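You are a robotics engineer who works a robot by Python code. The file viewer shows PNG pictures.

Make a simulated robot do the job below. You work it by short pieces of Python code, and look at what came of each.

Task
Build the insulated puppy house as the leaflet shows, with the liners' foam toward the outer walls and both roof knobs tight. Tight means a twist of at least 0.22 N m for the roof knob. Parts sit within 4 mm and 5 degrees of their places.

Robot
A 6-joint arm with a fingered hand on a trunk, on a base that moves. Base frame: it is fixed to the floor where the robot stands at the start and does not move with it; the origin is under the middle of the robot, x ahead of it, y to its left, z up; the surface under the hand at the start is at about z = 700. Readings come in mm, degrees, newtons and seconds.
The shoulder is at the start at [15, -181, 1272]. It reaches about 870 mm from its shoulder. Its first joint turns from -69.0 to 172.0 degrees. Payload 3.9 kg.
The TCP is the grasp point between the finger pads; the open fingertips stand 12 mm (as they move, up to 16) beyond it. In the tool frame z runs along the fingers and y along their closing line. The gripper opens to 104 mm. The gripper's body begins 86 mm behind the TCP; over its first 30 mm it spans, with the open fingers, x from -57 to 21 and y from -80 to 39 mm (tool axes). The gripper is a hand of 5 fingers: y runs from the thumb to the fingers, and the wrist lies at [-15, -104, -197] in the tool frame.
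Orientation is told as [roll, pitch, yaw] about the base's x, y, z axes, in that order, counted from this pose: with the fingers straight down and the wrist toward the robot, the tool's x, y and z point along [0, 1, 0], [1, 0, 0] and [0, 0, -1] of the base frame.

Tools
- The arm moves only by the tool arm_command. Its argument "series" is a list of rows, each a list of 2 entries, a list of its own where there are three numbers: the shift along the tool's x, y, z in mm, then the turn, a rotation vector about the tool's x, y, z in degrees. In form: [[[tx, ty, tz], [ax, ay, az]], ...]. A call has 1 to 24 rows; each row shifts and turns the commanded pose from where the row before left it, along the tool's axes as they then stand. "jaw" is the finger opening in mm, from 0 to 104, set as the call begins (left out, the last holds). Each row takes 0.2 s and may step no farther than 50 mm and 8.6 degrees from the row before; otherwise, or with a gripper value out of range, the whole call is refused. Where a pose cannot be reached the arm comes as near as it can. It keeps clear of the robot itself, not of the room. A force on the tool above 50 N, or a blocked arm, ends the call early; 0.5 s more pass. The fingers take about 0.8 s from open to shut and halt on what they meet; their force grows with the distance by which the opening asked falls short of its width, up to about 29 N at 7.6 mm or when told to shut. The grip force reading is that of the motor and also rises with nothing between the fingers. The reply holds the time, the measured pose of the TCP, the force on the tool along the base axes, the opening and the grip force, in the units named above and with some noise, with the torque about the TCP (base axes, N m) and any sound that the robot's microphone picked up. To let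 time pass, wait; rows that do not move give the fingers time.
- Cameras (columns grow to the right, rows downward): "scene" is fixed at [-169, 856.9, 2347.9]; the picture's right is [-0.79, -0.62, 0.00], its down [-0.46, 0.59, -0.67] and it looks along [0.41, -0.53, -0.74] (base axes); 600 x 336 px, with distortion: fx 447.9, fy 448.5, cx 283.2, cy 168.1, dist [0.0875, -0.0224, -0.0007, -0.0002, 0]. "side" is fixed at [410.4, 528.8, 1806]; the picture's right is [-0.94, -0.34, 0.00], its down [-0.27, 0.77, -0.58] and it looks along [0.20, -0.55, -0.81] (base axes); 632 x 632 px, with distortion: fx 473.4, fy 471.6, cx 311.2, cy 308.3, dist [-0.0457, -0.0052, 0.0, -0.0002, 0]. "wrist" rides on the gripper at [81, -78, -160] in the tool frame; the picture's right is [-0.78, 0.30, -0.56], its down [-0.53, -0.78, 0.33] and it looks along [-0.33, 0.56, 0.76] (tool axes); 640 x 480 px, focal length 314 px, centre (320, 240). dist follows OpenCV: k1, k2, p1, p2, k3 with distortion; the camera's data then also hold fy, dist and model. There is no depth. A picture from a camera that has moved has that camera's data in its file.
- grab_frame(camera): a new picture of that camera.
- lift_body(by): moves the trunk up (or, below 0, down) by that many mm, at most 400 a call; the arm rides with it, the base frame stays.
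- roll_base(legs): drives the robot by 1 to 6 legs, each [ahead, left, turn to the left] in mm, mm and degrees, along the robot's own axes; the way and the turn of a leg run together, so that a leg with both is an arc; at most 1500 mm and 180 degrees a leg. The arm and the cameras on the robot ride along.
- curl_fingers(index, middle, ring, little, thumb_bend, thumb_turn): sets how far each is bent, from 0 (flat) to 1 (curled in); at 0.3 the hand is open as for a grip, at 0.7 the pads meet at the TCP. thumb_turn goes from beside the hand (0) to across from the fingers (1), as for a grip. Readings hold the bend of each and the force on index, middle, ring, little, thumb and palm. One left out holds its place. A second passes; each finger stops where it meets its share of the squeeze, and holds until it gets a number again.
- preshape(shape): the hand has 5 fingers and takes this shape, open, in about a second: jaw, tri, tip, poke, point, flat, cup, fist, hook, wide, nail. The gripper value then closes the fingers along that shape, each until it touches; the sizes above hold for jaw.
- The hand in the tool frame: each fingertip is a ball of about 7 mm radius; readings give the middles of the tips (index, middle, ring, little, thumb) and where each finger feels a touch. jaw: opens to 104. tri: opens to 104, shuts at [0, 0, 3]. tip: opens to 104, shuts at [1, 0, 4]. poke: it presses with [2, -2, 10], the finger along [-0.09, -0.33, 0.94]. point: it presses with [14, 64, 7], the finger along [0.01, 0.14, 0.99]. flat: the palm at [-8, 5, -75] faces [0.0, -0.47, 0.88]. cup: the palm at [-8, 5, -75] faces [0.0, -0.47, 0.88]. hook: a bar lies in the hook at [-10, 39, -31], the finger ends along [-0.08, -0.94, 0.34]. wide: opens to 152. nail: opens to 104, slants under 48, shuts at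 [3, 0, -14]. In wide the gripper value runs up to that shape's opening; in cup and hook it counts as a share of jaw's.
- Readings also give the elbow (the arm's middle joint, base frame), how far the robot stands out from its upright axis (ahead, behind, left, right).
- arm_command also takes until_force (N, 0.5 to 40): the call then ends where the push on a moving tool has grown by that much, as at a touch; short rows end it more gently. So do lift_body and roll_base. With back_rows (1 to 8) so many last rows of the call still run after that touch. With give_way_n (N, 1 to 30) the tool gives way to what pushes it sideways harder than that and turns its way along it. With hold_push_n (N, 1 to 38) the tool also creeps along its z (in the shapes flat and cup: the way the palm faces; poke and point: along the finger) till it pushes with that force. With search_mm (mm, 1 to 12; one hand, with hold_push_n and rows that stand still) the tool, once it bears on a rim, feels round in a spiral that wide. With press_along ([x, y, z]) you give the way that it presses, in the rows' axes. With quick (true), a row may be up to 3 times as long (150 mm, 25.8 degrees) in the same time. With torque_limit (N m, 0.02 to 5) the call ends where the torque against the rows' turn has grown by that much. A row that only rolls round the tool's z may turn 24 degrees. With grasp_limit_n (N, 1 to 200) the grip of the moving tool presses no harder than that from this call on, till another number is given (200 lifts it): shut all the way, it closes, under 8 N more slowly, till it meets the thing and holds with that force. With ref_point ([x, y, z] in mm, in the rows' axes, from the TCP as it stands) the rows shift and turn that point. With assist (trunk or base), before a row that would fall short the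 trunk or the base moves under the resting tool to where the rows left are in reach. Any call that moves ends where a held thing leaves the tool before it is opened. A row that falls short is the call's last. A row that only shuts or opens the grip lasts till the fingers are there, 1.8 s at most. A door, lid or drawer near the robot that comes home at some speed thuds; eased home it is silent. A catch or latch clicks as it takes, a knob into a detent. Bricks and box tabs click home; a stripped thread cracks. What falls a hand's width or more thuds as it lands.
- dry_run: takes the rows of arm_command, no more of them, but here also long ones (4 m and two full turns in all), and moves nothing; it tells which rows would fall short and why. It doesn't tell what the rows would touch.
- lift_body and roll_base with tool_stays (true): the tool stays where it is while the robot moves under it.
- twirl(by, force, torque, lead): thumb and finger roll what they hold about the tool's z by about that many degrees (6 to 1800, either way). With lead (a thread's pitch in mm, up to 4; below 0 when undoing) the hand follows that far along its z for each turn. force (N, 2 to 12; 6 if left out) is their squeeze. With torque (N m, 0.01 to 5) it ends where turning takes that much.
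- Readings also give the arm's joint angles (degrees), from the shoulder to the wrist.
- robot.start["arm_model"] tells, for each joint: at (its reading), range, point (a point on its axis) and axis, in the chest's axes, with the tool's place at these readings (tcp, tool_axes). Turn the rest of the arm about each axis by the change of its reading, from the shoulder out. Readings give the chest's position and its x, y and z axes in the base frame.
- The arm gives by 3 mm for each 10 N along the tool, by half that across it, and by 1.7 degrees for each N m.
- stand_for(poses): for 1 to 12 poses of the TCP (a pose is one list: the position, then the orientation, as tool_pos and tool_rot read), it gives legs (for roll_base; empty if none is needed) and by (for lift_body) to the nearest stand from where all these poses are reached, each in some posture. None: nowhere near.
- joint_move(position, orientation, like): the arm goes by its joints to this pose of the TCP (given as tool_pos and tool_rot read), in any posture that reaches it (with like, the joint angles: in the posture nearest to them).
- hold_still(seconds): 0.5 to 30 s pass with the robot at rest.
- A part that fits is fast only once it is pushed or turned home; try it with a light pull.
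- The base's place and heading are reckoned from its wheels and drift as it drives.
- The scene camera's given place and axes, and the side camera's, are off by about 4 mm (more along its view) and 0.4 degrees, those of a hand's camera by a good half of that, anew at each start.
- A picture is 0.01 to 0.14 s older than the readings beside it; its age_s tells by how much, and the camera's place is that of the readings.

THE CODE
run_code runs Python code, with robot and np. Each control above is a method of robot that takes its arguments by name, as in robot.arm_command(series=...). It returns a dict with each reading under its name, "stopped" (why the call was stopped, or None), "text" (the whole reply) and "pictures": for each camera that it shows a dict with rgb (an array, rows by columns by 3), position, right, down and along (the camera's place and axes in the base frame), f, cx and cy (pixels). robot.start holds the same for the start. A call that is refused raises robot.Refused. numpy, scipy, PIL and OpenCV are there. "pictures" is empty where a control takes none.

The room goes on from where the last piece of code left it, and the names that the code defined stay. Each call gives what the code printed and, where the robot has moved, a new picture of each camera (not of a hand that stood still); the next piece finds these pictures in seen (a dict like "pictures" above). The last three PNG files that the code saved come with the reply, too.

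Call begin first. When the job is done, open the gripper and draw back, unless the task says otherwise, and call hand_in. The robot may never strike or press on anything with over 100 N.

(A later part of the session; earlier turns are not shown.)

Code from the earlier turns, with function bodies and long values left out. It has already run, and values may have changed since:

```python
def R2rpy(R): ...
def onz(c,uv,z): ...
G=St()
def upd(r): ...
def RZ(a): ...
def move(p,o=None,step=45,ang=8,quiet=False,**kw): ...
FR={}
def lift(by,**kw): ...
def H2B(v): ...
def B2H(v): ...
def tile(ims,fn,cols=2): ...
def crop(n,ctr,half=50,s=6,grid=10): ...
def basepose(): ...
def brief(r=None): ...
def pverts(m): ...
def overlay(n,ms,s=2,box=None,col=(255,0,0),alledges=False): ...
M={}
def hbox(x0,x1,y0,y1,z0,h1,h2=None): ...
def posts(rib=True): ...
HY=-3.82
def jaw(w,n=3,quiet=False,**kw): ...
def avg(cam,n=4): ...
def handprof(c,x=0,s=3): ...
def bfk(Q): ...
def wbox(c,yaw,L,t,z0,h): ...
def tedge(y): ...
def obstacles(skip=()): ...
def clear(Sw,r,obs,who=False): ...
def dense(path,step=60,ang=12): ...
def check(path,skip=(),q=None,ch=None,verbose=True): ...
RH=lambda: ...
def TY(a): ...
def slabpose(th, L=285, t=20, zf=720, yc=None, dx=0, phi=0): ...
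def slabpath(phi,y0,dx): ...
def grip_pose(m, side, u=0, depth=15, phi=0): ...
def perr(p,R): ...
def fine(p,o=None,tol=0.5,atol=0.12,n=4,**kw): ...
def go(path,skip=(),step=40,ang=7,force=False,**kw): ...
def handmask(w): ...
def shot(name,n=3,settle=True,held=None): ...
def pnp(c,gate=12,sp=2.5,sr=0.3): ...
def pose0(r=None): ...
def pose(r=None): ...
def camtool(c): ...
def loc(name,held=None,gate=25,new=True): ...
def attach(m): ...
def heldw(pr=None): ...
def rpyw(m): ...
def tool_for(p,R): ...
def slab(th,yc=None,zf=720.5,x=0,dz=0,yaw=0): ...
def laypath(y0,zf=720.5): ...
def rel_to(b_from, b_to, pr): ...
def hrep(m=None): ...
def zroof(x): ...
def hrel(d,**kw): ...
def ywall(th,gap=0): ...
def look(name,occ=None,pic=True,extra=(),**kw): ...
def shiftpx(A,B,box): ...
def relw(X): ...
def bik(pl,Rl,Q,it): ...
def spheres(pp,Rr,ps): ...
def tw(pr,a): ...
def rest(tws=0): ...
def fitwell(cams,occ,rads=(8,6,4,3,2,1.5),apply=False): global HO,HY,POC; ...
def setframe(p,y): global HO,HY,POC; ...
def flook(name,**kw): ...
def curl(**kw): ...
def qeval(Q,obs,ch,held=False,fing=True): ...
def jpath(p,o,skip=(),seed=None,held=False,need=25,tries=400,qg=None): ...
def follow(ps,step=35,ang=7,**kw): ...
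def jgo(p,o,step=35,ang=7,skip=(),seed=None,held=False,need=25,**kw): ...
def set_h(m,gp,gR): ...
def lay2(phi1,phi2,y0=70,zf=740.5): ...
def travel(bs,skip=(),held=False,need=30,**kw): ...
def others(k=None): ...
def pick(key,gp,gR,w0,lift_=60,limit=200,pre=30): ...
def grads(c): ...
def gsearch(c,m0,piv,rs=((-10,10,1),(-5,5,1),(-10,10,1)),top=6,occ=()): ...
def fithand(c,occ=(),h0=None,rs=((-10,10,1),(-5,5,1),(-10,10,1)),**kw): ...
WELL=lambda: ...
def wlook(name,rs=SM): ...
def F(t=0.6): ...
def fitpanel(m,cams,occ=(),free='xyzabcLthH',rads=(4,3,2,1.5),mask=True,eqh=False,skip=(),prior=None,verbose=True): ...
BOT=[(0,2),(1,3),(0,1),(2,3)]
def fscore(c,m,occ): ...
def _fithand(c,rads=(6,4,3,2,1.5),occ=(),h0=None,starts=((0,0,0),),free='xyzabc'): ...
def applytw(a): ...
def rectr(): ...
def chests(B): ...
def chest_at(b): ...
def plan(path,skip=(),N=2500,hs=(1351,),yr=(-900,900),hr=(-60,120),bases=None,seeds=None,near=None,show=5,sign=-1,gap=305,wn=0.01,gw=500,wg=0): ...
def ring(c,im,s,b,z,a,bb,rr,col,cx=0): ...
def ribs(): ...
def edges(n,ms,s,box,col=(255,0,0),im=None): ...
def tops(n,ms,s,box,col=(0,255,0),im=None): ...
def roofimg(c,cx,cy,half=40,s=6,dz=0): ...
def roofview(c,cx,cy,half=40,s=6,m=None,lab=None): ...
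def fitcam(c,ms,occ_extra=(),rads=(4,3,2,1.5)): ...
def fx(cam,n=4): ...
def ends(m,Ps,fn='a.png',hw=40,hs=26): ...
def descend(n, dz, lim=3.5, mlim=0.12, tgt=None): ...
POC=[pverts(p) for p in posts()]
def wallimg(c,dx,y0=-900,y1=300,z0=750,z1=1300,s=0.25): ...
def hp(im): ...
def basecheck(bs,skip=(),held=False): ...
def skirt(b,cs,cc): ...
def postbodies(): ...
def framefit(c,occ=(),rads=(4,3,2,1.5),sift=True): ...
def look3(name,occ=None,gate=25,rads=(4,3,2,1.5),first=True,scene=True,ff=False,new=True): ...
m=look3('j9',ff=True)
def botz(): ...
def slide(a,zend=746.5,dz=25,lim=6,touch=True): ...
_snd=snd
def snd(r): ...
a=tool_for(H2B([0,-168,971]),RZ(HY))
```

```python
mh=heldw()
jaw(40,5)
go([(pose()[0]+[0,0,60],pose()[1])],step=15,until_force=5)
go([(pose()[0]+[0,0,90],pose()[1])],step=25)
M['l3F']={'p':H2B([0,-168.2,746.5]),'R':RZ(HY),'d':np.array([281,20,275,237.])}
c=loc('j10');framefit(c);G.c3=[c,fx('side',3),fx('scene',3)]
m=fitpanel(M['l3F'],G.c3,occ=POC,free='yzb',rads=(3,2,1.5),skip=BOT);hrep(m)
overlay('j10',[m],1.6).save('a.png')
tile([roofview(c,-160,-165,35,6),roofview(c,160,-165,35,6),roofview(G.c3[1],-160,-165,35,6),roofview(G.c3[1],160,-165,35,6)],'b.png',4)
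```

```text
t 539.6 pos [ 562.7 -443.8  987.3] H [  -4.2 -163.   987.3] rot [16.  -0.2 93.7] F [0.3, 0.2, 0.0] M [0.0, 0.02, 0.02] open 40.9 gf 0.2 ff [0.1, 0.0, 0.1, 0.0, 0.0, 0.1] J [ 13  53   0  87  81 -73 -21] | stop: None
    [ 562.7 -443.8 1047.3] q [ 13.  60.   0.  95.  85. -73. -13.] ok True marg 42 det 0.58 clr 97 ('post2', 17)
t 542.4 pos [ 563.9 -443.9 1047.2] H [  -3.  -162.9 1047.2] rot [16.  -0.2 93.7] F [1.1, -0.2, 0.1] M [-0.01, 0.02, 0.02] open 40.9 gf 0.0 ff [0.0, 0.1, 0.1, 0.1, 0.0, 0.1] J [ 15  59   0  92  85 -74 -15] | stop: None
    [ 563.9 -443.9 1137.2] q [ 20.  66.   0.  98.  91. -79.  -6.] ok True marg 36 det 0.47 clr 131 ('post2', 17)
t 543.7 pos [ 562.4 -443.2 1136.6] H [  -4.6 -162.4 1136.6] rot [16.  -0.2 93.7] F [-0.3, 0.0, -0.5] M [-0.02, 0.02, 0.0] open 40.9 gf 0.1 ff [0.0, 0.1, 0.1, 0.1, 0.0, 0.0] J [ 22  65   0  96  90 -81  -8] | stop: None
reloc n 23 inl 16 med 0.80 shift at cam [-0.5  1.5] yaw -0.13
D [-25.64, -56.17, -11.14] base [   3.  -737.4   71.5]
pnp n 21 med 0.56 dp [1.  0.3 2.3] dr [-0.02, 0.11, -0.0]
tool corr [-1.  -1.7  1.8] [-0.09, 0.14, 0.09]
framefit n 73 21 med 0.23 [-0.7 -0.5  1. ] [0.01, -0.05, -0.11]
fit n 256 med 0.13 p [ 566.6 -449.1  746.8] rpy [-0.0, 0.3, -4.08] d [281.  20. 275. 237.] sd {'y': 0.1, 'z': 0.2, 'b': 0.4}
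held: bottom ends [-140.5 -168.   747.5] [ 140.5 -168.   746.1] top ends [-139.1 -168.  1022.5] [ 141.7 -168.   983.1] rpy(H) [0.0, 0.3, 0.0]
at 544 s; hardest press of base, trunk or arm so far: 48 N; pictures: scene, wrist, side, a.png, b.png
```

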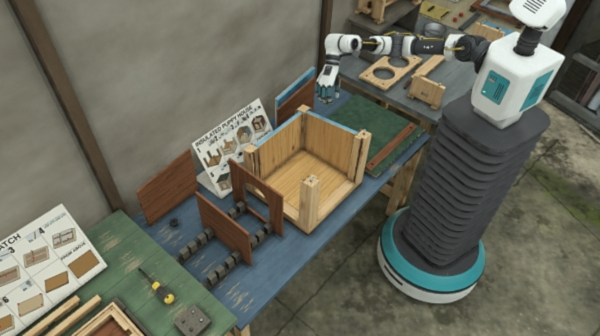

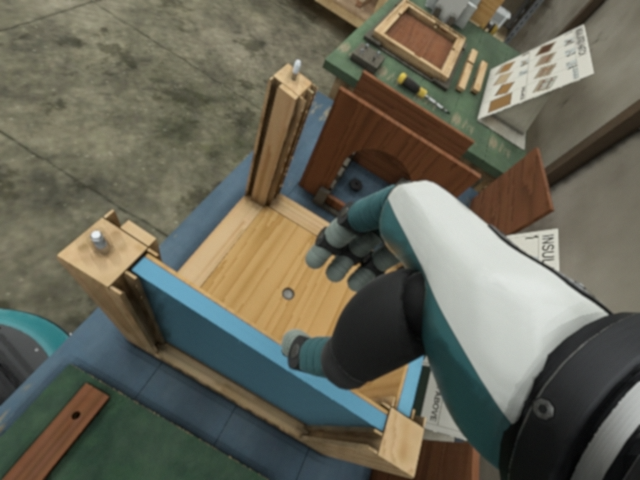

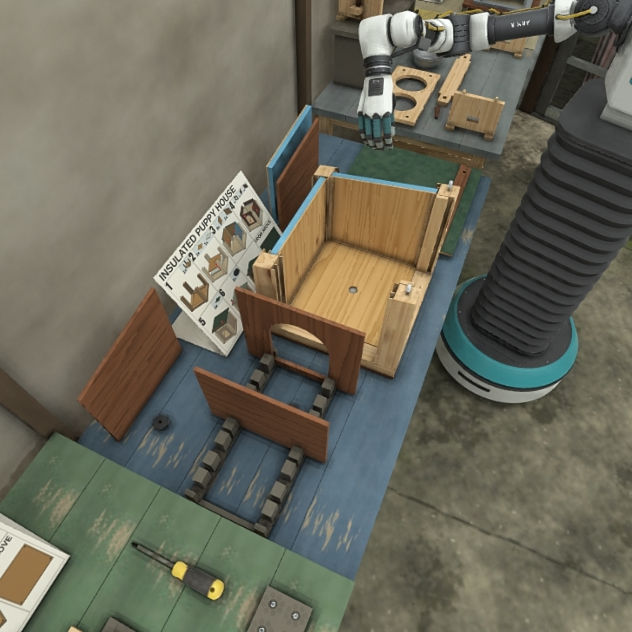

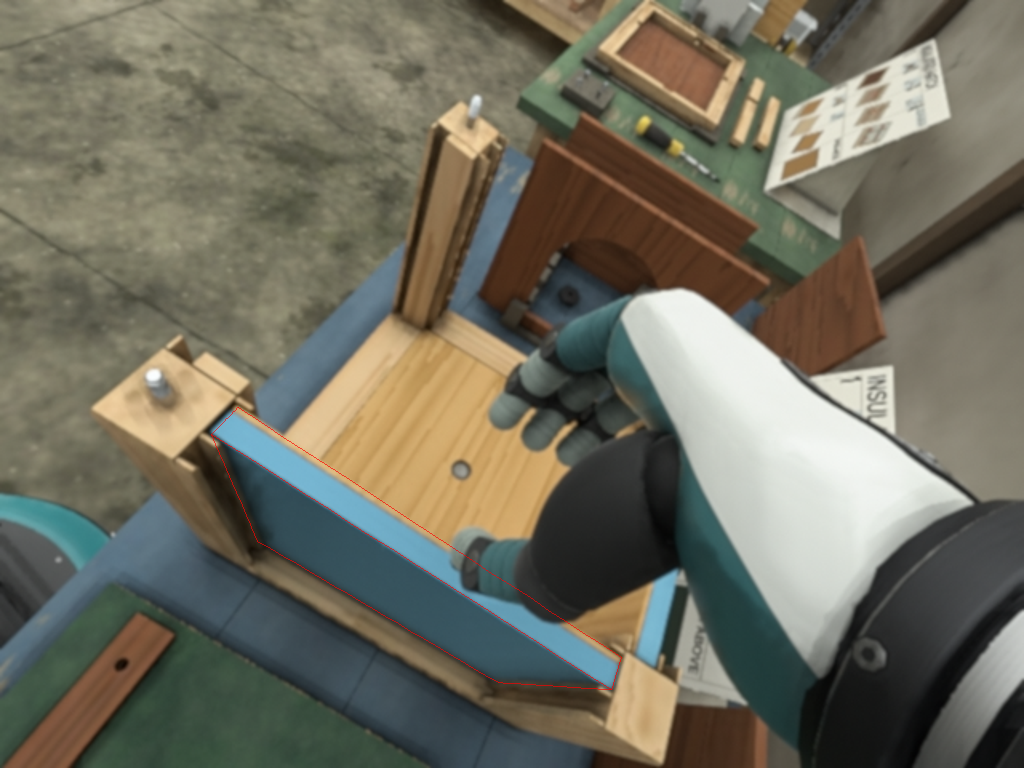

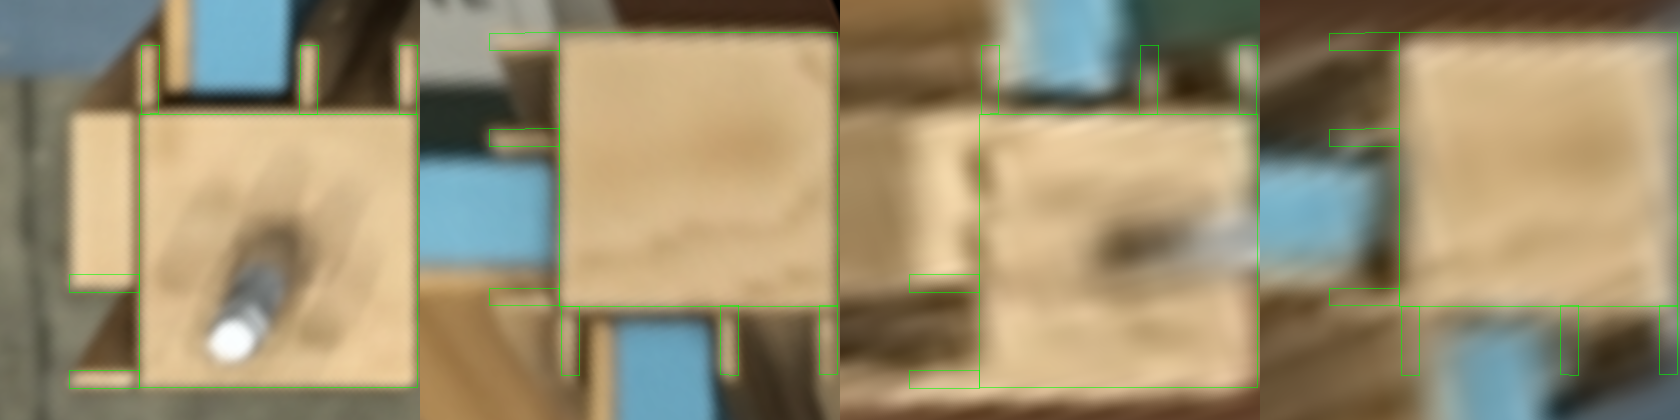

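```python
m=M['l2'];side=1 if m['R'][0,1]>0 else -1
gp,gR=grip_pose(m,side,4,18,15);gR=RZ(6.5)@gR;print(gp,R2rpy(gR))
res=plan([(gp+[0,0,40],gR),(gp,gR),(gp+[-5,0,310],gR)],skip=('l2',),N=6000,hs=(1250,1351),yr=(-750,-450),hr=(30,90),gap=250,gw=30,show=4)
set_h(m,gp,gR)
Rp=RZ(HY+180)
a=tool_for(H2B([0,168.2,1085]),Rp);b_=tool_for(H2B([0,168.2,746.5]),Rp);print(a[0],R2rpy(a[1]))
res=plan([a,b_],skip=('l2',),N=10000,hs=(1351,),yr=(-100,700),hr=(-70,40),gap=270,gw=300,show=5)
```

```text
[ 893.1 -629.9  938.4] [15.  0.  2.]
 base [  32. -670.   52. 1250.] gap 250 marg 26 det 0.68 clr 18 q0 [ 46.  44.   0.  56.  27. -67.  31.] q1 [ 91.  39.   0.  39.   5. -89.  18.]
 base [  32. -666.   51. 1250.] gap 250 marg 26 det 0.68 clr 18 q0 [ 46.  44.   0.  56.  27. -67.  30.] q1 [ 92.  39.   0.  39.   6. -89.  17.]
 base [  31. -676.   50. 1250.] gap 250 marg 27 det 0.64 clr 18 q0 [ 49.  41.   0.  53.  24. -67.  29.] q1 [ 93.  37.   0.  35.   4. -87.  18.]
 base [  29. -703.   54. 1250.] gap 250 marg 27 det 0.66 clr 18 q0 [ 46.  44.   0.  55.  25. -67.  33.] q1 [ 92.  39.   0.  37.   3. -88.  19.]
[ 586.5 -113.5 1323.4] [ 15.    0.  -87.6]
 base [  98.  520.  -23. 1351.] gap 271 marg 25 det 0.84 clr 71 q0 [ 85.   8.   0.  38. -22. -90.  55.] q1 [ 54.   8.   0.  34. -24. -59.  72.]
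 base [  98.  524.  -23. 1351.] gap 271 marg 26 det 0.77 clr 71 q0 [ 86.   8.   0.  36. -22. -89.  55.] q1 [ 55.   8.   0.  32. -24. -58.  72.]
 base [  86.  503.  -24. 1351.] gap 282 marg 26 det 0.75 clr 71 q0 [ 86.   5.   0.  35. -24. -89.  57.] q1 [ 56.   5.   0.  30. -27. -58.  74.]
 base [ 100.  554.  -18. 1351.] gap 272 marg 27 det 0.74 clr 71 q0 [ 86.  17.   0.  36. -20. -88.  53.] q1 [ 54.  16.   0.  33. -18. -57.  70.]
 base [  98.  575.  -11. 1351.] gap 275 marg 26 det 0.76 clr 71 q0 [ 84.  26.   0.  40. -17. -89.  51.] q1 [ 49.  26.   0.  38. -10. -59.  69.]
at 544 s; hardest press of base, trunk or arm so far: 48 N; pictures: none, as the robot has not moved
```

```python
c=FR['i3']
for uv in[(82,297),(93,289),(55,284),(58,280),(345,440),(348,430),(368,455)]: print(uv,onz(c,uv,0))
tile([crop('i3',(60,265),60,5),crop('i3',(390,445),60,5)],'a.png')
bP=np.array([tedge(-670)-262,-670,54,1351])
print(check([(gp+[0,0,170],gR),(gp+[-5,0,310],gR)],skip=('l2',),q=[55,45,0,45,25,-70,27],ch=chest_at(bP)))
print(check([(gp+[0,0,60],gR),(gp,gR)],skip=('l2',),q=[55,45,0,45,25,-70,27],ch=chest_at(np.r_[bP[:3],1230])))
```

```text
(82, 297) [407.3 347.9   0. ]
(93, 289) [452.1 335.3   0. ]
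(55, 284) [410.5 462.5   0. ]
(58, 280) [428.7 464.8   0. ]
(345, 440) [ 313.4 -906.9    0. ]
(348, 430) [ 353.9 -909.6    0. ]
(368, 455) [  295.8 -1027.8     0. ]
    [ 893.1 -629.9 1108.4] q [ 50.  47.   0.  50.  27. -68.  28.] ok True marg 47 det 0.66 clr 95 ('wall', 17)
    [ 888.1 -629.9 1248.4] q [ 69.  46.   0.  49.  18. -83.  23.] ok True marg 32 det 0.69 clr 96 ('wall', 17)
True
    [ 893.1 -629.9  998.4] q [ 50.  49.   0.  56.  29. -71.  30.] ok True marg 44 det 0.67 clr 60 ('bR', 18)
    [ 893.1 -629.9  938.4] q [ 45.  47.   0.  52.  30. -63.  30.] ok True marg 48 det 0.65 clr 18 ('bR', 18)
True
at 544 s; hardest press of base, trunk or arm so far: 48 N; pictures: a.png
```

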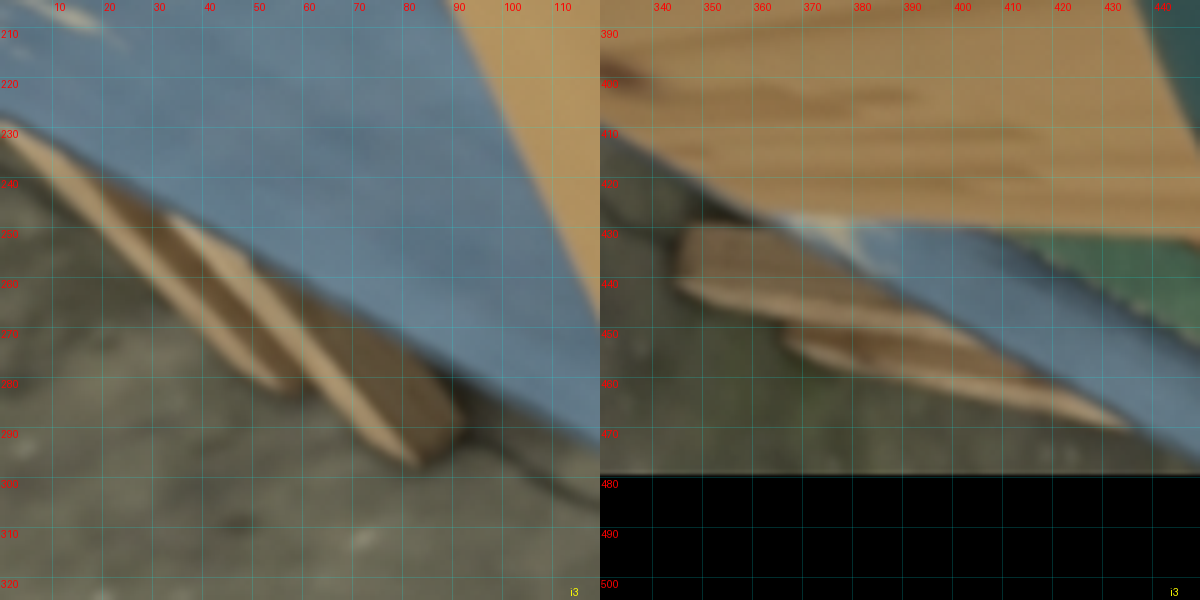

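```python
LEGS=np.array([[313,-907],[296,-1028],[410,462],[407,348],[400,540]])
b=basepose()
pr=rel_to(bP,b,(gp+[-60,0,230],gR));print(pr[0],R2rpy(pr[1]))
p,R=pose();go([(p+[30,0,60],R)])
jgo(*pr,seed=[50,47,0,55,27,-75,28])
travel([(-30,-690,54),tuple(bP[:3])])
lift(-110,tool_stays=True)
loc('k0',gate=40);print(basepose())
jaw(36,2)
go([(gp+[0,0,70],gR)],skip=('l2',),step=25)
fine(gp+[0,0,70],gR,n=2,tol=1,atol=.4)
c=loc('k1')
for k in('l2','bR'):
    mm=fitpanel(M[k],['k1'],occ=others(k),free='xyc',rads=(4,3,2,1.5),skip=BOT);print(k,mm['p']-M[k]['p']);globals()['m_'+k]=mm
overlay('k1',[m_l2,m_bR],1.6).save('a.png')
```

```text
[ 766.8 -455.1 1168.4] [15.   0.  19.5]
    [ 594.7 -445.5 1197.4] q [ 35.  63.   0.  90.  89. -93.  -8.] ok True marg 22 det 0.54 clr 182 ('l3F', 17)
t 545.1 pos [ 598.4 -446.1 1195.9] H [  31.5 -162.7 1195.9] rot [16.2 -0.2 93.6] F [-0.2, -0.2, -0.1] M [0.02, 0.01, 0.05] open 41.0 gf 0.1 ff [0.0, 0.0, 0.0, 0.0, 0.1, 0.0] J [ 37  61   0  87  87 -95 -10] | stop: None
jpath n 20 clr 163 det 0.61 marg 20 goal q [ 35.  56.   0.  80.  35. -82.  44.]
t 550.8 pos [ 767.5 -454.4 1168.9] H [ 200.9 -159.  1168.9] rot [15.  -0.1 19.5] F [-0.7, 0.1, 0.6] M [-0.02, 0.03, 0.0] open 41.0 gf 0.1 ff [0.0, 0.1, 0.0, 0.1, 0.0, 0.0] J [ 38  54   0  77  34 -82  42] | stop: None
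basecheck (148, array([  19.8, -670. ,   54. ])) body 33
t 553.2 pos [ 785.3 -631.9 1168.4] H [ 231.2 -334.7 1168.4] rot [15.  -0.2  3.1] F [0.2, 0.0, 0.1] M [0.0, 0.02, 0.02] open 41.0 gf 0.0 ff [0.0, 0.0, 0.0, 0.1, 0.0, 0.0] J [ 38  54   0  77  34 -82  42] | stop: None
base [ -27.8 -687.6   54.9]
t 555.1 pos [ 833.7 -628.4 1167.7] H [ 279.2 -327.9 1167.7] rot [15.  -0.2  2.2] F [-0.2, -0.7, -0.7] M [-0.01, 0.0, 0.0] open 41.0 gf 0.1 ff [0.0, 0.1, 0.1, 0.0, 0.1, 0.0] J [ 38  54   0  77  34 -82  42] | stop: None
base [  23.7 -670.5   54.3]
t 557.3 pos [ 833.2 -627.2 1169.3] H [ 278.7 -326.7 1169.3] rot [15.  -0.2  2.2] F [0.4, 0.6, 0.3] M [-0.01, 0.02, -0.01] open 41.0 gf 0.0 ff [0.0, 0.0, 0.1, 0.1, 0.1, 0.1] J [ 59  51   0  74  28 -96  35] | stop: None
chest [162.0, -616.0, 1242.0] [[0.419, 0.9073, -0.0351], [-0.9078, 0.4194, 0.0042], [0.0185, 0.0301, 0.9994]] [-344.0, 113.0]
reloc n 120 inl 110 med 0.45 shift at cam [-1.3 -4.2] yaw -0.32
D [-23.9, -56.0, -11.45] base [  22.1 -670.6   53.9]
pnp n 122 med 0.47 dp [-0.6  0.8  2.2] dr [-0.16, 0.06, -0.12]
tool corr [-0.3  0.4  0.1] [-0.14, 0.19, -0.01]
[  22.1 -670.6   53.9]
t 558.9 pos [ 831.4 -630.6 1169.4] H [ 277.1 -330.2 1169.4] rot [14.9 -0.   1.8] F [-0.3, 0.0, -0.1] M [0.04, 0.03, 0.01] open 36.1 gf 0.1 ff [0.1, 0.1, 0.0, 0.1, 0.0, 0.0] J [ 59  51   0  74  28 -96  34] | stop: None
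    [ 893.1 -629.9 1008.4] q [ 51.  47.   0.  54.  27. -70.  29.] ok True marg 24 det 0.69 clr 85 ('bR', 18)
t 561.0 pos [ 895.7 -629.3 1005.2] H [ 341.2 -324.3 1005.2] rot [14.9  0.1  1.8] F [-0.3, 0.1, -0.9] M [-0.01, -0.01, 0.05] open 35.9 gf 0.1 ff [0.0, 0.0, 0.0, 0.1, 0.0, 0.0] J [ 54  46   0  49  26 -68  27] | stop: None
fine err [-0.3  0.2  0.6] [0.13, 0.01, 0.16] F [-0.2, 0.4, 0.7]
reloc n 7 inl 4 med 1.37 shift at cam [-2.6  2.5] yaw -0.31
pnp n 7 med 1.31 dp [-2.1  1.   1. ] dr [0.01, -0.03, -0.02]
tool corr [-1.4  0.4  2.2] [0.01, -0.08, -0.02]
fit n 102 med 0.09 p [ 895.4 -625.7  700. ] rpy [0.0, 0.0, -94.42] d [281.6  22.1 236.5 275.2] sd {'x': 0.2, 'y': 0.1, 'c': 0.2}
l2 [2.  0.2 0. ]
fit n 177 med 0.32 p [ 845.2 -569.8  700. ] rpy [0.0, 0.0, -94.35] d [280.3  10.7 236.7 274.4] sd {'x': 0.2, 'y': 0.1, 'c': 0.1}
bR [-0.1 -1.1  0. ]
at 562 s; hardest press of base, trunk or arm so far: 48 N; pictures: scene, wrist, side, a.png
```

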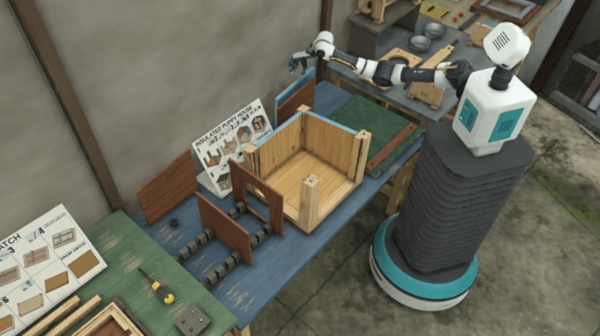

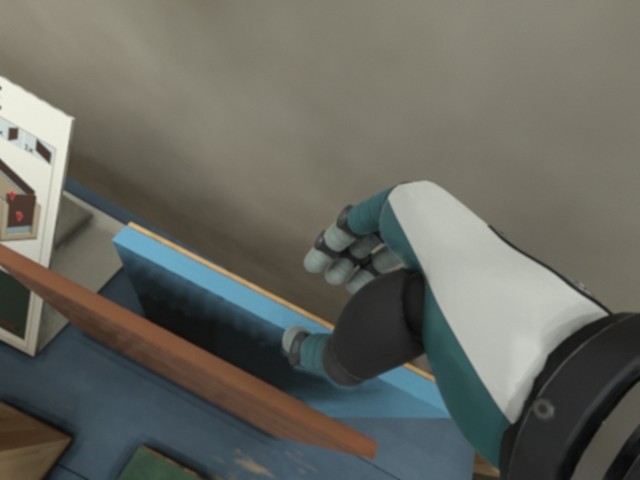

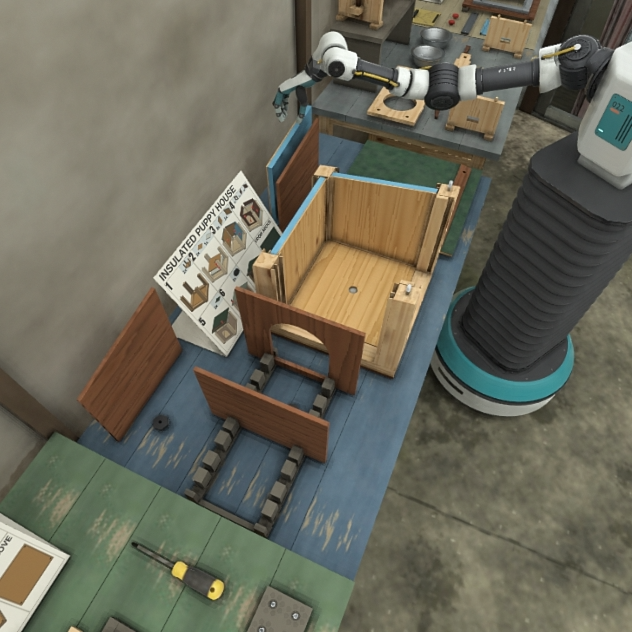

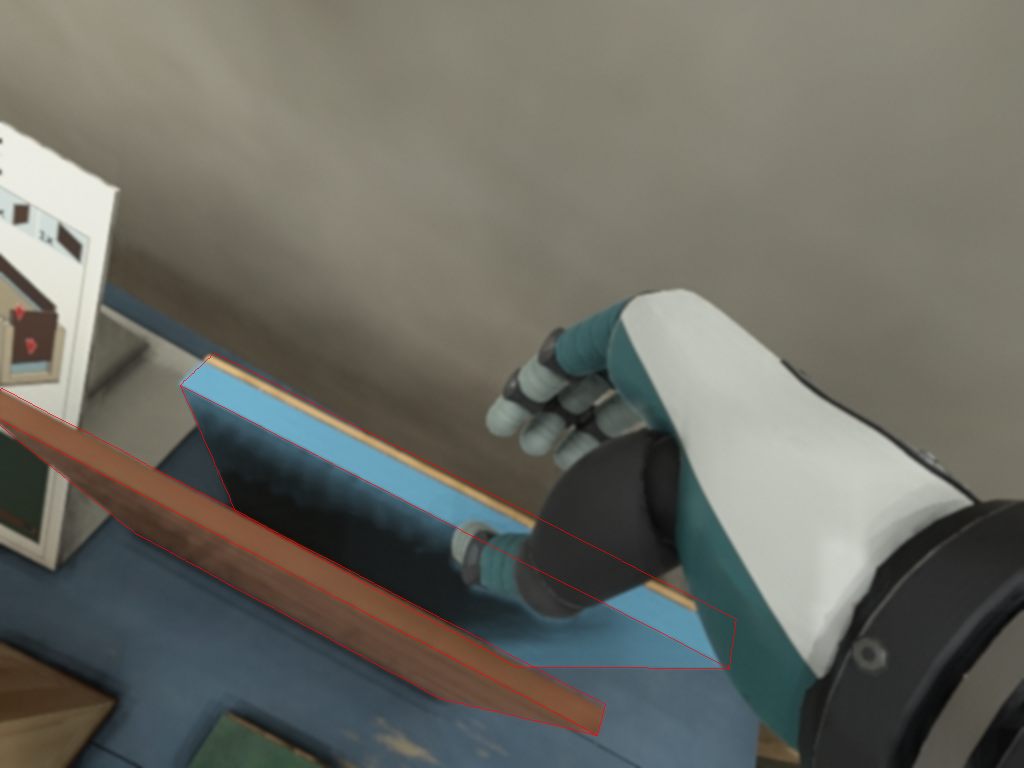

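```python
M['l2']=m_l2
gp,gR=grip_pose(M['l2'],side,3,16,15);gR=RZ(6.5)@gR;gp=gp+gR[:,1]*2.5
jaw(33,2)
pick('l2',gp,gR,33)
r=move(pose()[0]+[1,0,20],step=6,until_force=8)
r=move(pose()[0]+[4,0,40],step=10,until_force=6)
hL=M.pop('l2');G.pin=None
m=look3('k2',occ=others());overlay('k2',[m,M['bR']],1.6).save('a.png')
```

```text
t 563.6 pos [ 891.9 -630.5 1010.2] H [ 337.5 -325.8 1010.2] rot [15.  -0.3  1.8] F [-0.4, -0.2, 0.0] M [-0.04, 0.02, 0.02] open 33.1 gf 0.1 ff [0.1, 0.0, 0.0, 0.0, 0.0, 0.0] J [ 53  47   0  50  26 -69  28] | stop: None
fine err [-0.   0.9  0.2] [-0.01, 0.08, -0.24] F [0.2, 0.4, 0.5]
t 566.7 pos [ 898.6 -629.6  939.5] H [ 344.  -324.5  939.5] rot [15.3  0.3  1.8] F [0.9, 0.8, 0.5] M [-0.01, -0.02, -0.02] open 33.0 gf 0.0 ff [0.1, 0.0, 0.1, 0.1, 0.1, 0.1] J [ 54  44   0  38  26 -58  24] | stop: None
fine err [-1.3 -0.1  1.4] [-0.41, -0.14, 0.06] F [0.3, 0.6, 0.4]
t 569.8 pos [ 899.1 -628.7  938.8] H [ 344.5 -323.5  938.8] rot [15.4  0.   2. ] F [-0.1, -0.5, 0.0] M [0.07, -0.02, 0.01] open 12.5 gf 29.3 ff [15.0, 8.3, 2.8, 0.0, 26.1, 0.0] J [ 53  44   0  39  26 -58  24] | stop: None
[[6.0, 15.5, 4.1], [-12.3, 11.9, 5.2], [-27.0, 10.2, 0.2], [-42.8, 11.1, -11.6], [2.6, -15.0, 2.3]]
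t 571.0 pos [ 898.5 -629.7  960.5] H [ 344.  -324.6  960.5] rot [15.4  0.   1.9] F [0.2, -0.2, -3.0] M [-0.01, 0.02, -0.01] open 12.5 gf 28.8 ff [15.0, 8.5, 2.9, 0.0, 26.4, 0.0] J [ 53  45   0  42  26 -61  25] | stop: None
t 573.2 pos [ 902.1 -628.5  999.7] H [ 347.5 -323.1  999.7] rot [15.4  0.   1.9] F [-0.1, -0.1, -1.0] M [-0.01, -0.04, 0.0] open 12.5 gf 29.1 ff [13.4, 9.7, 4.0, 0.0, 27.2, 0.0] J [ 58  45   0  42  25 -65  24] | stop: None
reloc: too few
tool corr [-0.8  0.2 -0.5] [-0.1, -0.08, 0.02]
scores [29, 70, 74, 41, 40, 32, 70] TCP in panel [ 17.2  -4.8 249. ] turn since last [-3.26, -2.91, -4.05]
TCP in panel [ 14.9  -3.5 245.7] turn [-3.26, -3.03, -4.0]
held: bottom ends [ 348.7 -181.2  742.7] [ 327.6 -461.5  758.6] top ends [ 362.6 -168.8  978.4] [ 343.8 -447.1 1032.9] rpy(H) [-3.14, -3.25, -94.31]
at 574 s; hardest press of base, trunk or arm so far: 48 N; pictures: scene, wrist, side, a.png
```

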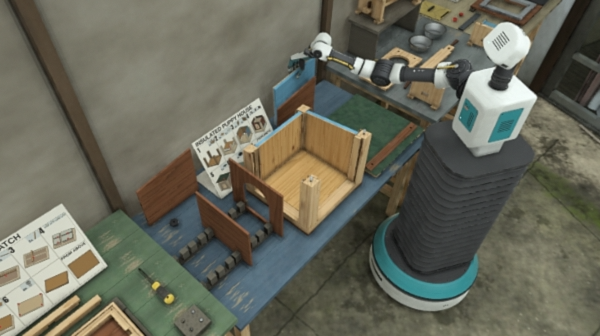

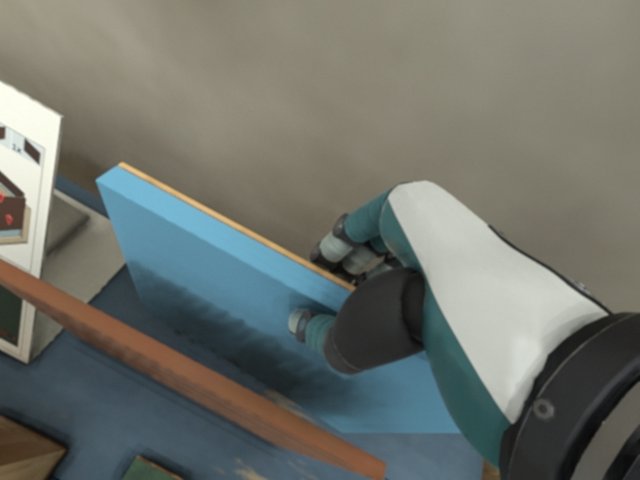

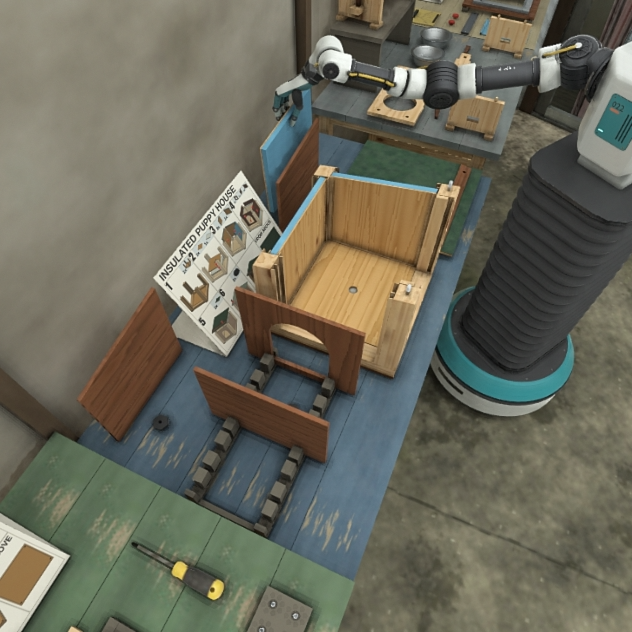

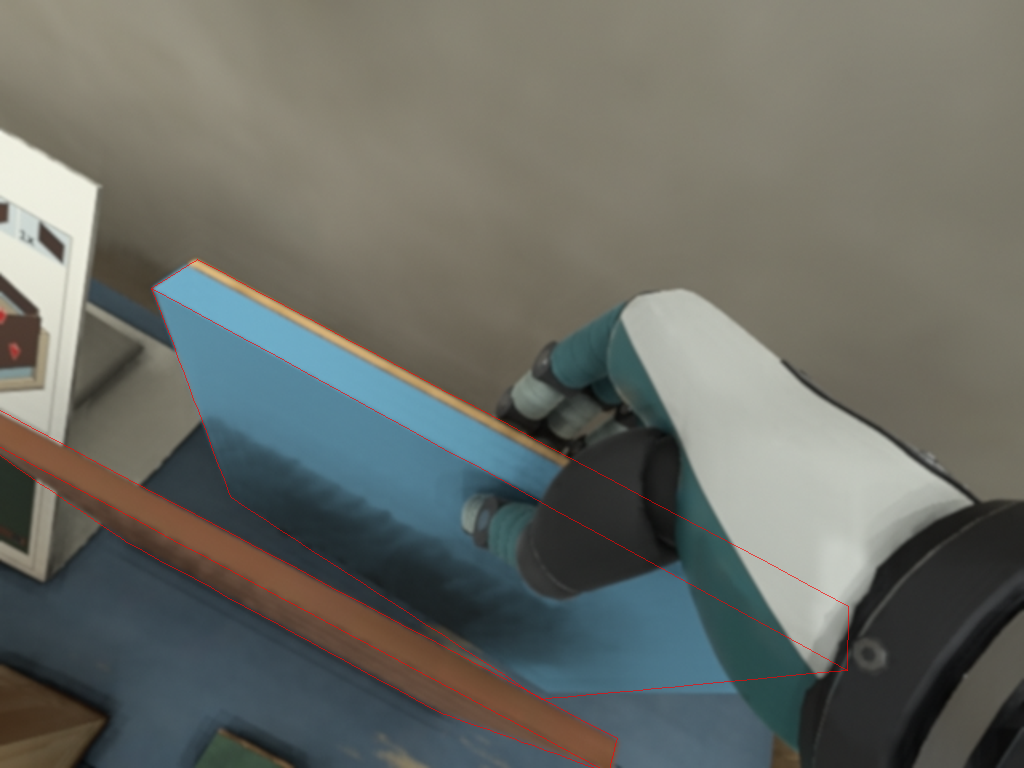

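```python
hL['d']=np.array([281.5,20.7,237,275.2])
set_h(hL,gp+[1.5,0,-1.5],gR);G.pin=G.h['R'].T@(-G.h['p'])
m=look3('k2',occ=others(),new=False);overlay('k2',[m,M['bR']],1.6).save('a.png');G.pin=None
```

```text
scores [35, 87, 87, 87, 59, 41, 39] TCP in panel [  3.6   0.3 238.1] turn since last [-1.8, -1.09, -2.57]
TCP in panel [  3.2   0.4 237.5] turn [-1.81, -1.05, -2.5]
held: bottom ends [ 347.2 -182.1  757.3] [ 332.8 -463.2  761.3] top ends [ 355.  -179.2  994.2] [ 341.9 -459.8 1036.3] rpy(H) [-1.86, -0.8, -92.94]
at 574 s; hardest press of base, trunk or arm so far: 48 N; pictures: a.png
```

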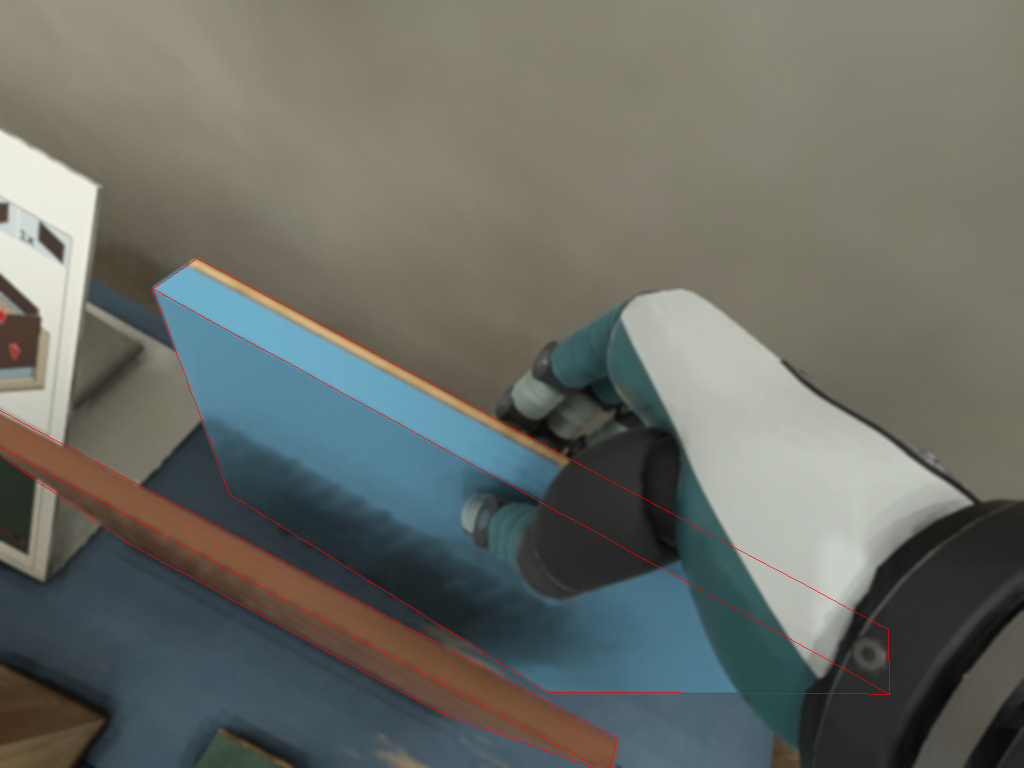

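```python
a=tool_for(H2B([346,-324,765]),RZ(HY-90))
go([a],step=10,ang=1.5,until_force=4)
lift(112);hrep()
a=tool_for(H2B([344,-324,1015]),RZ(HY-90))
go([a],step=20,until_force=4);hrep()
b=basepose();travel([(b[0]-110,b[1]-10,b[2])],held=True,need=12)
p,R=pose();go([(p+[-20,0,75],R)],step=25)
travel([(-480,-620,54)],held=True,need=12)
bI=np.array([78,505,-23,1351]);Rp=RZ(HY+180)
a=tool_for(H2B([0,168.2,1090]),Rp);b_=tool_for(H2B([0,168.2,746.5]),Rp);print(a[0],R2rpy(a[1]))
print(check([a,b_],q=[86,5,0,35,-24,-89,57],ch=chest_at(bI)))
pr=rel_to(bI,basepose(),a);print(pr[0],R2rpy(pr[1]));print(check([pr]))
```

```text
[ 900.7 -632.6 1002.5] q [ 52.  48.   0.  51.  30. -66.  24.] ok True marg 49 det 0.64 clr 79 ('bR', 18)
t 574.6 pos [ 900.9 -632.4 1001.4] H [ 346.5 -327.  1001.4] rot [15.4 -2.1  4.9] F [1.1, 0.5, -2.6] M [-0.03, 0.02, 0.0] open 12.1 gf 29.3 ff [13.1, 9.6, 4.5, 0.1, 27.3, 0.0] J [ 53  47   0  48  29 -65  23] | stop: None
t 576.6 pos [ 902.1 -635.  1112.8] H [ 347.9 -329.5 1112.8] rot [15.5 -2.1  4.9] F [0.0, 0.3, -1.8] M [-0.02, -0.02, -0.01] open 12.1 gf 29.1 ff [13.1, 9.7, 4.4, 0.0, 27.3, 0.0] J [ 56  46   0  42  27 -64  20] | stop: None
chest [159.1, -625.8, 1351.6] [[0.4194, 0.9078, -0.0016], [-0.9078, 0.4194, 0.0048], [0.005, -0.0006, 1.0]] [-456.0, 1.0]
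held: bottom ends [ 348.4 -186.7  874.6] [ 348.2 -468.2  876. ] top ends [ 347.7 -185.6 1111.6] [ 347.3 -466.9 1151.1] rpy(H) [0.18, -0.28, -90.05]
    [ 898.7 -632.4 1252.5] q [ 73.  45.   0.  44.  18. -79.  18.] ok True marg 36 det 0.59 clr 83 ('wall', 17)
t 583.3 pos [ 897.8 -631.8 1254.1] H [ 343.4 -326.6 1254.1] rot [15.8 -1.8  5. ] F [0.5, 0.5, -1.5] M [0.0, 0.01, -0.01] open 12.1 gf 29.2 ff [12.7, 10.1, 4.5, 0.0, 27.4, 0.1] J [ 76  44   0  39  17 -78  17] | stop: None
held: bottom ends [ 342.3 -182.8 1016.5] [ 342.6 -464.3 1016.7] top ends [ 342.9 -182.7 1253.5] [ 343.3 -464.1 1291.9] rpy(H) [-0.16, -0.03, -89.94]
basecheck (28, array([ -32.9, -675.6,   53.9])) body 55
t 585.2 pos [ 788.6 -641.9 1253.6] H [ 235.2 -344.5 1253.6] rot [15.9 -1.6  4.9] F [0.3, 0.3, -1.7] M [0.04, 0.0, -0.01] open 12.1 gf 29.1 ff [12.9, 10.1, 4.5, 0.0, 27.6, 0.1] J [ 77  44   0  39  17 -77  16] | stop: None
base [ -90.  -682.3   53.7]
    [ 768.6 -641.9 1328.6] q [ 84.  43.   0.  44.  12. -88.  16.] ok True marg 27 det 0.61 clr 203 ('wall', 17)
t 586.5 pos [ 767.4 -641.4 1330.2] H [ 214.  -345.5 1330.2] rot [15.9 -1.7  4.9] F [-0.5, -0.1, -1.7] M [0.06, 0.01, 0.03] open 12.1 gf 29.6 ff [12.8, 10.1, 4.6, 0.1, 27.4, 0.0] J [ 85  43   0  41  11 -86  16] | stop: None
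basecheck (18, array([-480. , -620. ,   53.7])) body 141
t 590.1 pos [ 372.5 -565.  1329.7] H [-185.3 -297.4 1329.7] rot [16.  -1.6  5.6] F [0.6, 0.1, -1.5] M [0.02, -0.01, 0.0] open 12.2 gf 28.7 ff [12.9, 9.9, 4.6, 0.0, 27.7, 0.0] J [ 85  43   0  41  11 -86  16] | stop: None
base [-490.6 -619.3   54.5]
[ 587.2 -113.9 1327.5] [ 15.8  -1.9 -85.1]
    [ 587.2 -113.9 1327.5] q [ 85.   6.   0.  37. -23. -87.  55.] ok True marg 28 det 1.11 clr 311 ('stud1', 17)
    [ 587.2 -113.9  984. ] q [ 55.   6.   0.  31. -27. -55.  73.] ok True marg 28 det 0.75 clr 70 ('post1', 14)
True
[ 223.6 -255.6 1327.5] [15.8 -1.9 -7.5]
    [ 223.6 -255.6 1327.5] q [ 84.   5.   0.  39. -24. -88.  55.] ok True marg 21 det 0.81 clr 284 ('stud-1', 17)
True
at 590 s; hardest press of base, trunk or arm so far: 48 N; pictures: scene, wrist, side
```

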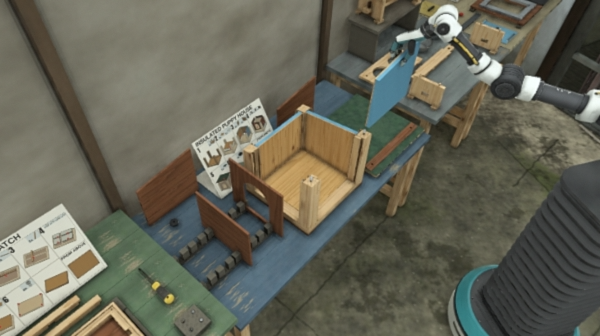

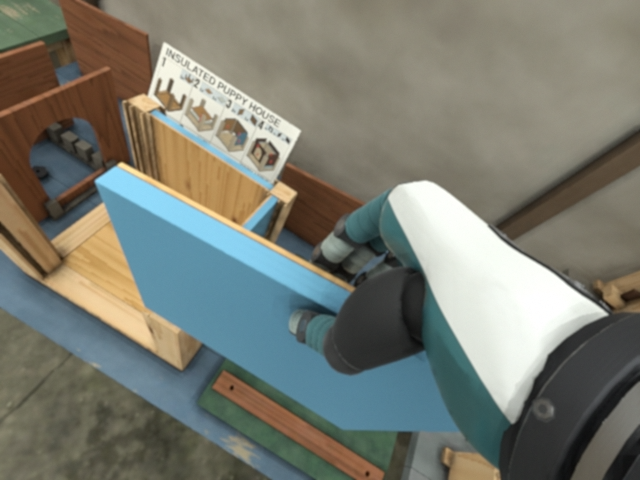

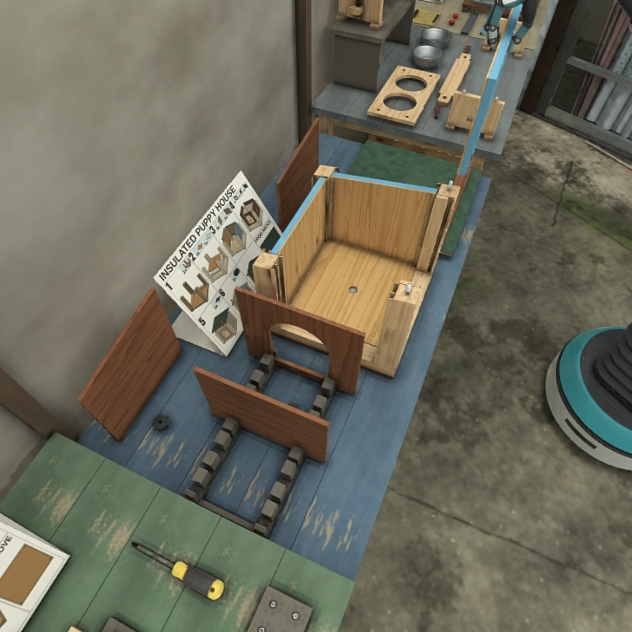

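```python
go([pr],step=25,ang=4)
travel([(-450,100,-23),(-150,505,-23)],held=True,need=12)
m=look3('k3',gate=70,ff=False);overlay('k3',[m]+posts(),1.6).save('a.png');print(basepose())
```

```text
[ 223.6 -255.6 1327.5] q [ 84.   5.   0.  39. -24. -88.  55.] ok True marg 21 det 0.81 clr 284 ('stud-1', 17)
t 594.1 pos [ 223.6 -258.6 1323.2] H [-355.6   -2.4 1323.2] rot [16.  -2.  -7.3] F [0.3, -0.5, -1.3] M [-0.04, -0.03, -0.05] open 12.2 gf 29.0 ff [12.9, 10.0, 4.5, 0.0, 27.3, 0.0] J [ 84   6   0  40 -23 -88  54] | stop: None
basecheck (12, array([-450. ,  100. ,    9.7])) body 231
t 602.5 pos [  37.3 -509.6 1323.9] H [-523.6 -266.  1323.9] rot [ 15.9  -2.2 -84.7] F [0.3, 0.2, -1.6] M [-0.01, -0.01, -0.01] open 12.2 gf 28.6 ff [12.6, 9.2, 4.2, 0.0, 26.4, 0.0] J [ 84   6   0  40 -23 -88  54] | stop: None
base [-470.7  103.5  -22.7]
t 606.5 pos [ 359.8 -102.9 1323.3] H [-230.8  162.6 1323.3] rot [ 15.8  -2.2 -84.6] F [0.4, -1.2, -1.7] M [0.02, -0.02, 0.02] open 11.8 gf 28.8 ff [12.7, 9.5, 4.9, 0.1, 27.2, 0.0] J [ 84   6   0  40 -23 -88  54] | stop: None
base [-148.5  511.8  -22.8]
reloc n 61 inl 54 med 0.38 shift at cam [  0.1 -32.6] yaw -1.58
D [-24.74, -77.39, -13.03] base [-133.7  493.6  -24.3]
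pnp n 59 med 0.30 dp [-1.   1.4  1.3] dr [-0.08, 0.02, 0.01]
tool corr [-0.2  0.3  1.7] [0.13, 0.01, 0.07]
scores [107, 129, 129, 129, 68, 75, 129] TCP in panel [  5.5   0.3 239.4] turn since last [1.08, 0.1, 2.34]
TCP in panel [  4.3   0.6 238.2] turn [1.13, 0.31, 2.53]
held: bottom ends [ -86.3  131.  1086.8] [-367.7  123.3 1085.4] top ends [ -87.7  136.2 1323.8] [-369.3  129.4 1360.5] rpy(H) [1.27, 0.3, -178.43]
[-133.7  493.6  -24.3]
at 607 s; hardest press of base, trunk or arm so far: 48 N; pictures: scene, wrist, side, a.png
```

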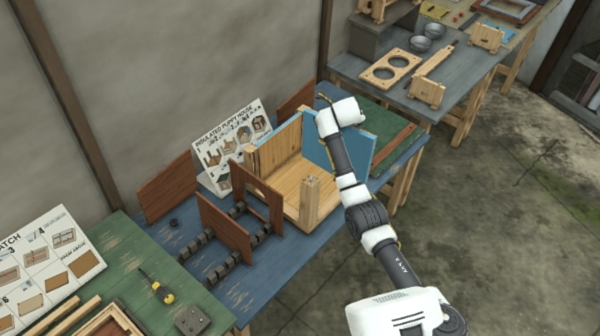

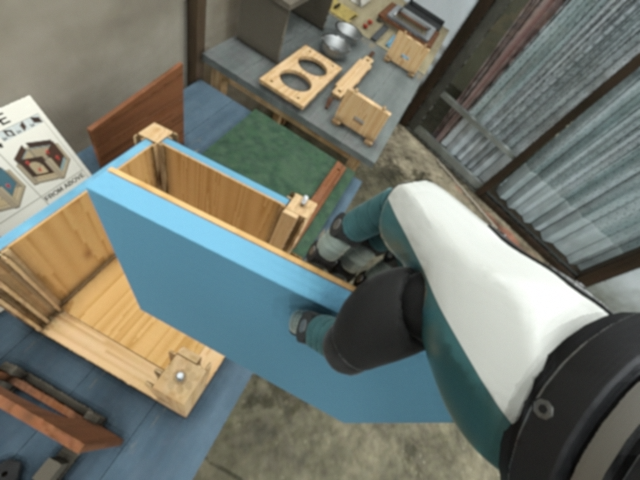

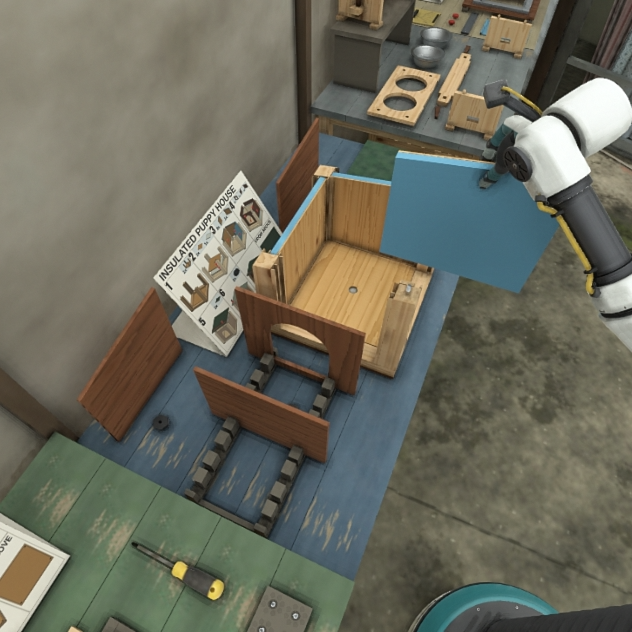

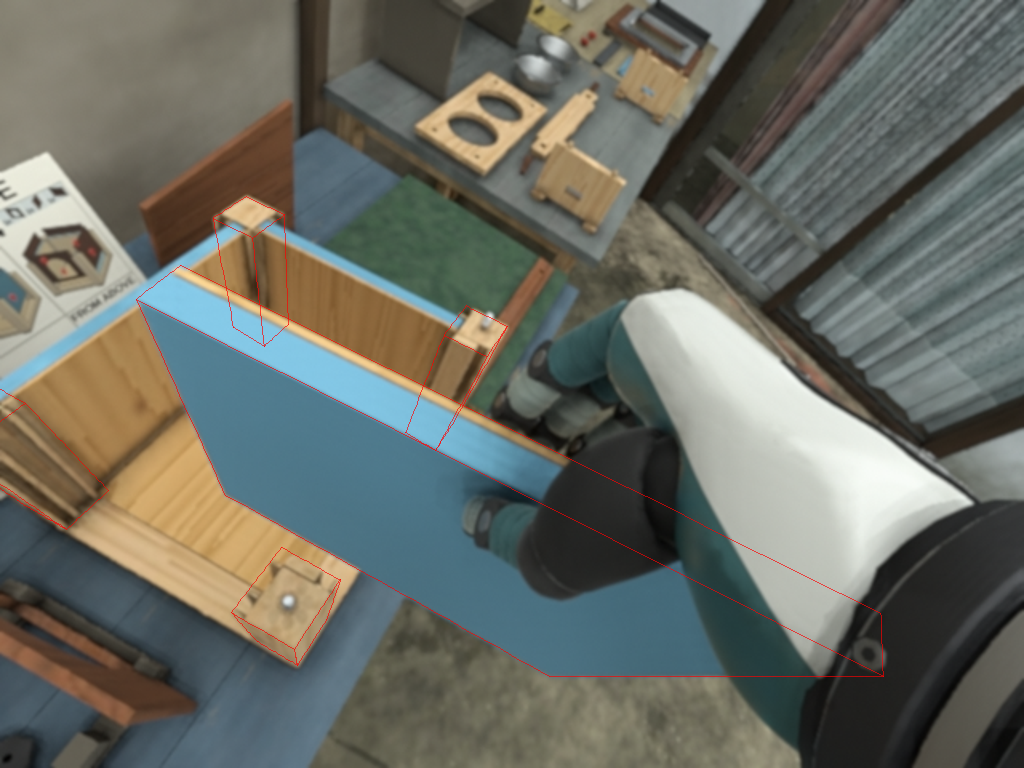

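```python
travel([(76,500,-23)],held=True,need=10)
m=look3('k4',gate=35,ff=True)
a=tool_for(H2B([0,168.2,1036]),Rp)
a0=tool_for(H2B([0,168.2,1075]),Rp)
go([a0,a],step=12,until_force=4);fine(*a,n=2,tol=.8,atol=.25)
m=look3('k5',ff=True);ends(m,[[-138,168,1024],[138,168,985]])
```

```text
basecheck (26, array([ 76., 500., -23.])) body 6
Traceback (most recent call last):
  File "code151", line 1, in <module>
    travel([(76,500,-23)],held=True,need=10)
    ~~~~~~^^^^^^^^^^^^^^^^^^^^^^^^^^^^^^^^^^
  File "code73", line 14, in travel
    if basecheck(bs,skip,held)<need: raise RuntimeError('drive too close')
                                     ^^^^^^^^^^^^^^^^^^^^^^^^^^^^^^^^^^^^^
RuntimeError: drive too close
at 607 s; hardest press of base, trunk or arm so far: 48 N; pictures: none, as the robot has not moved
```

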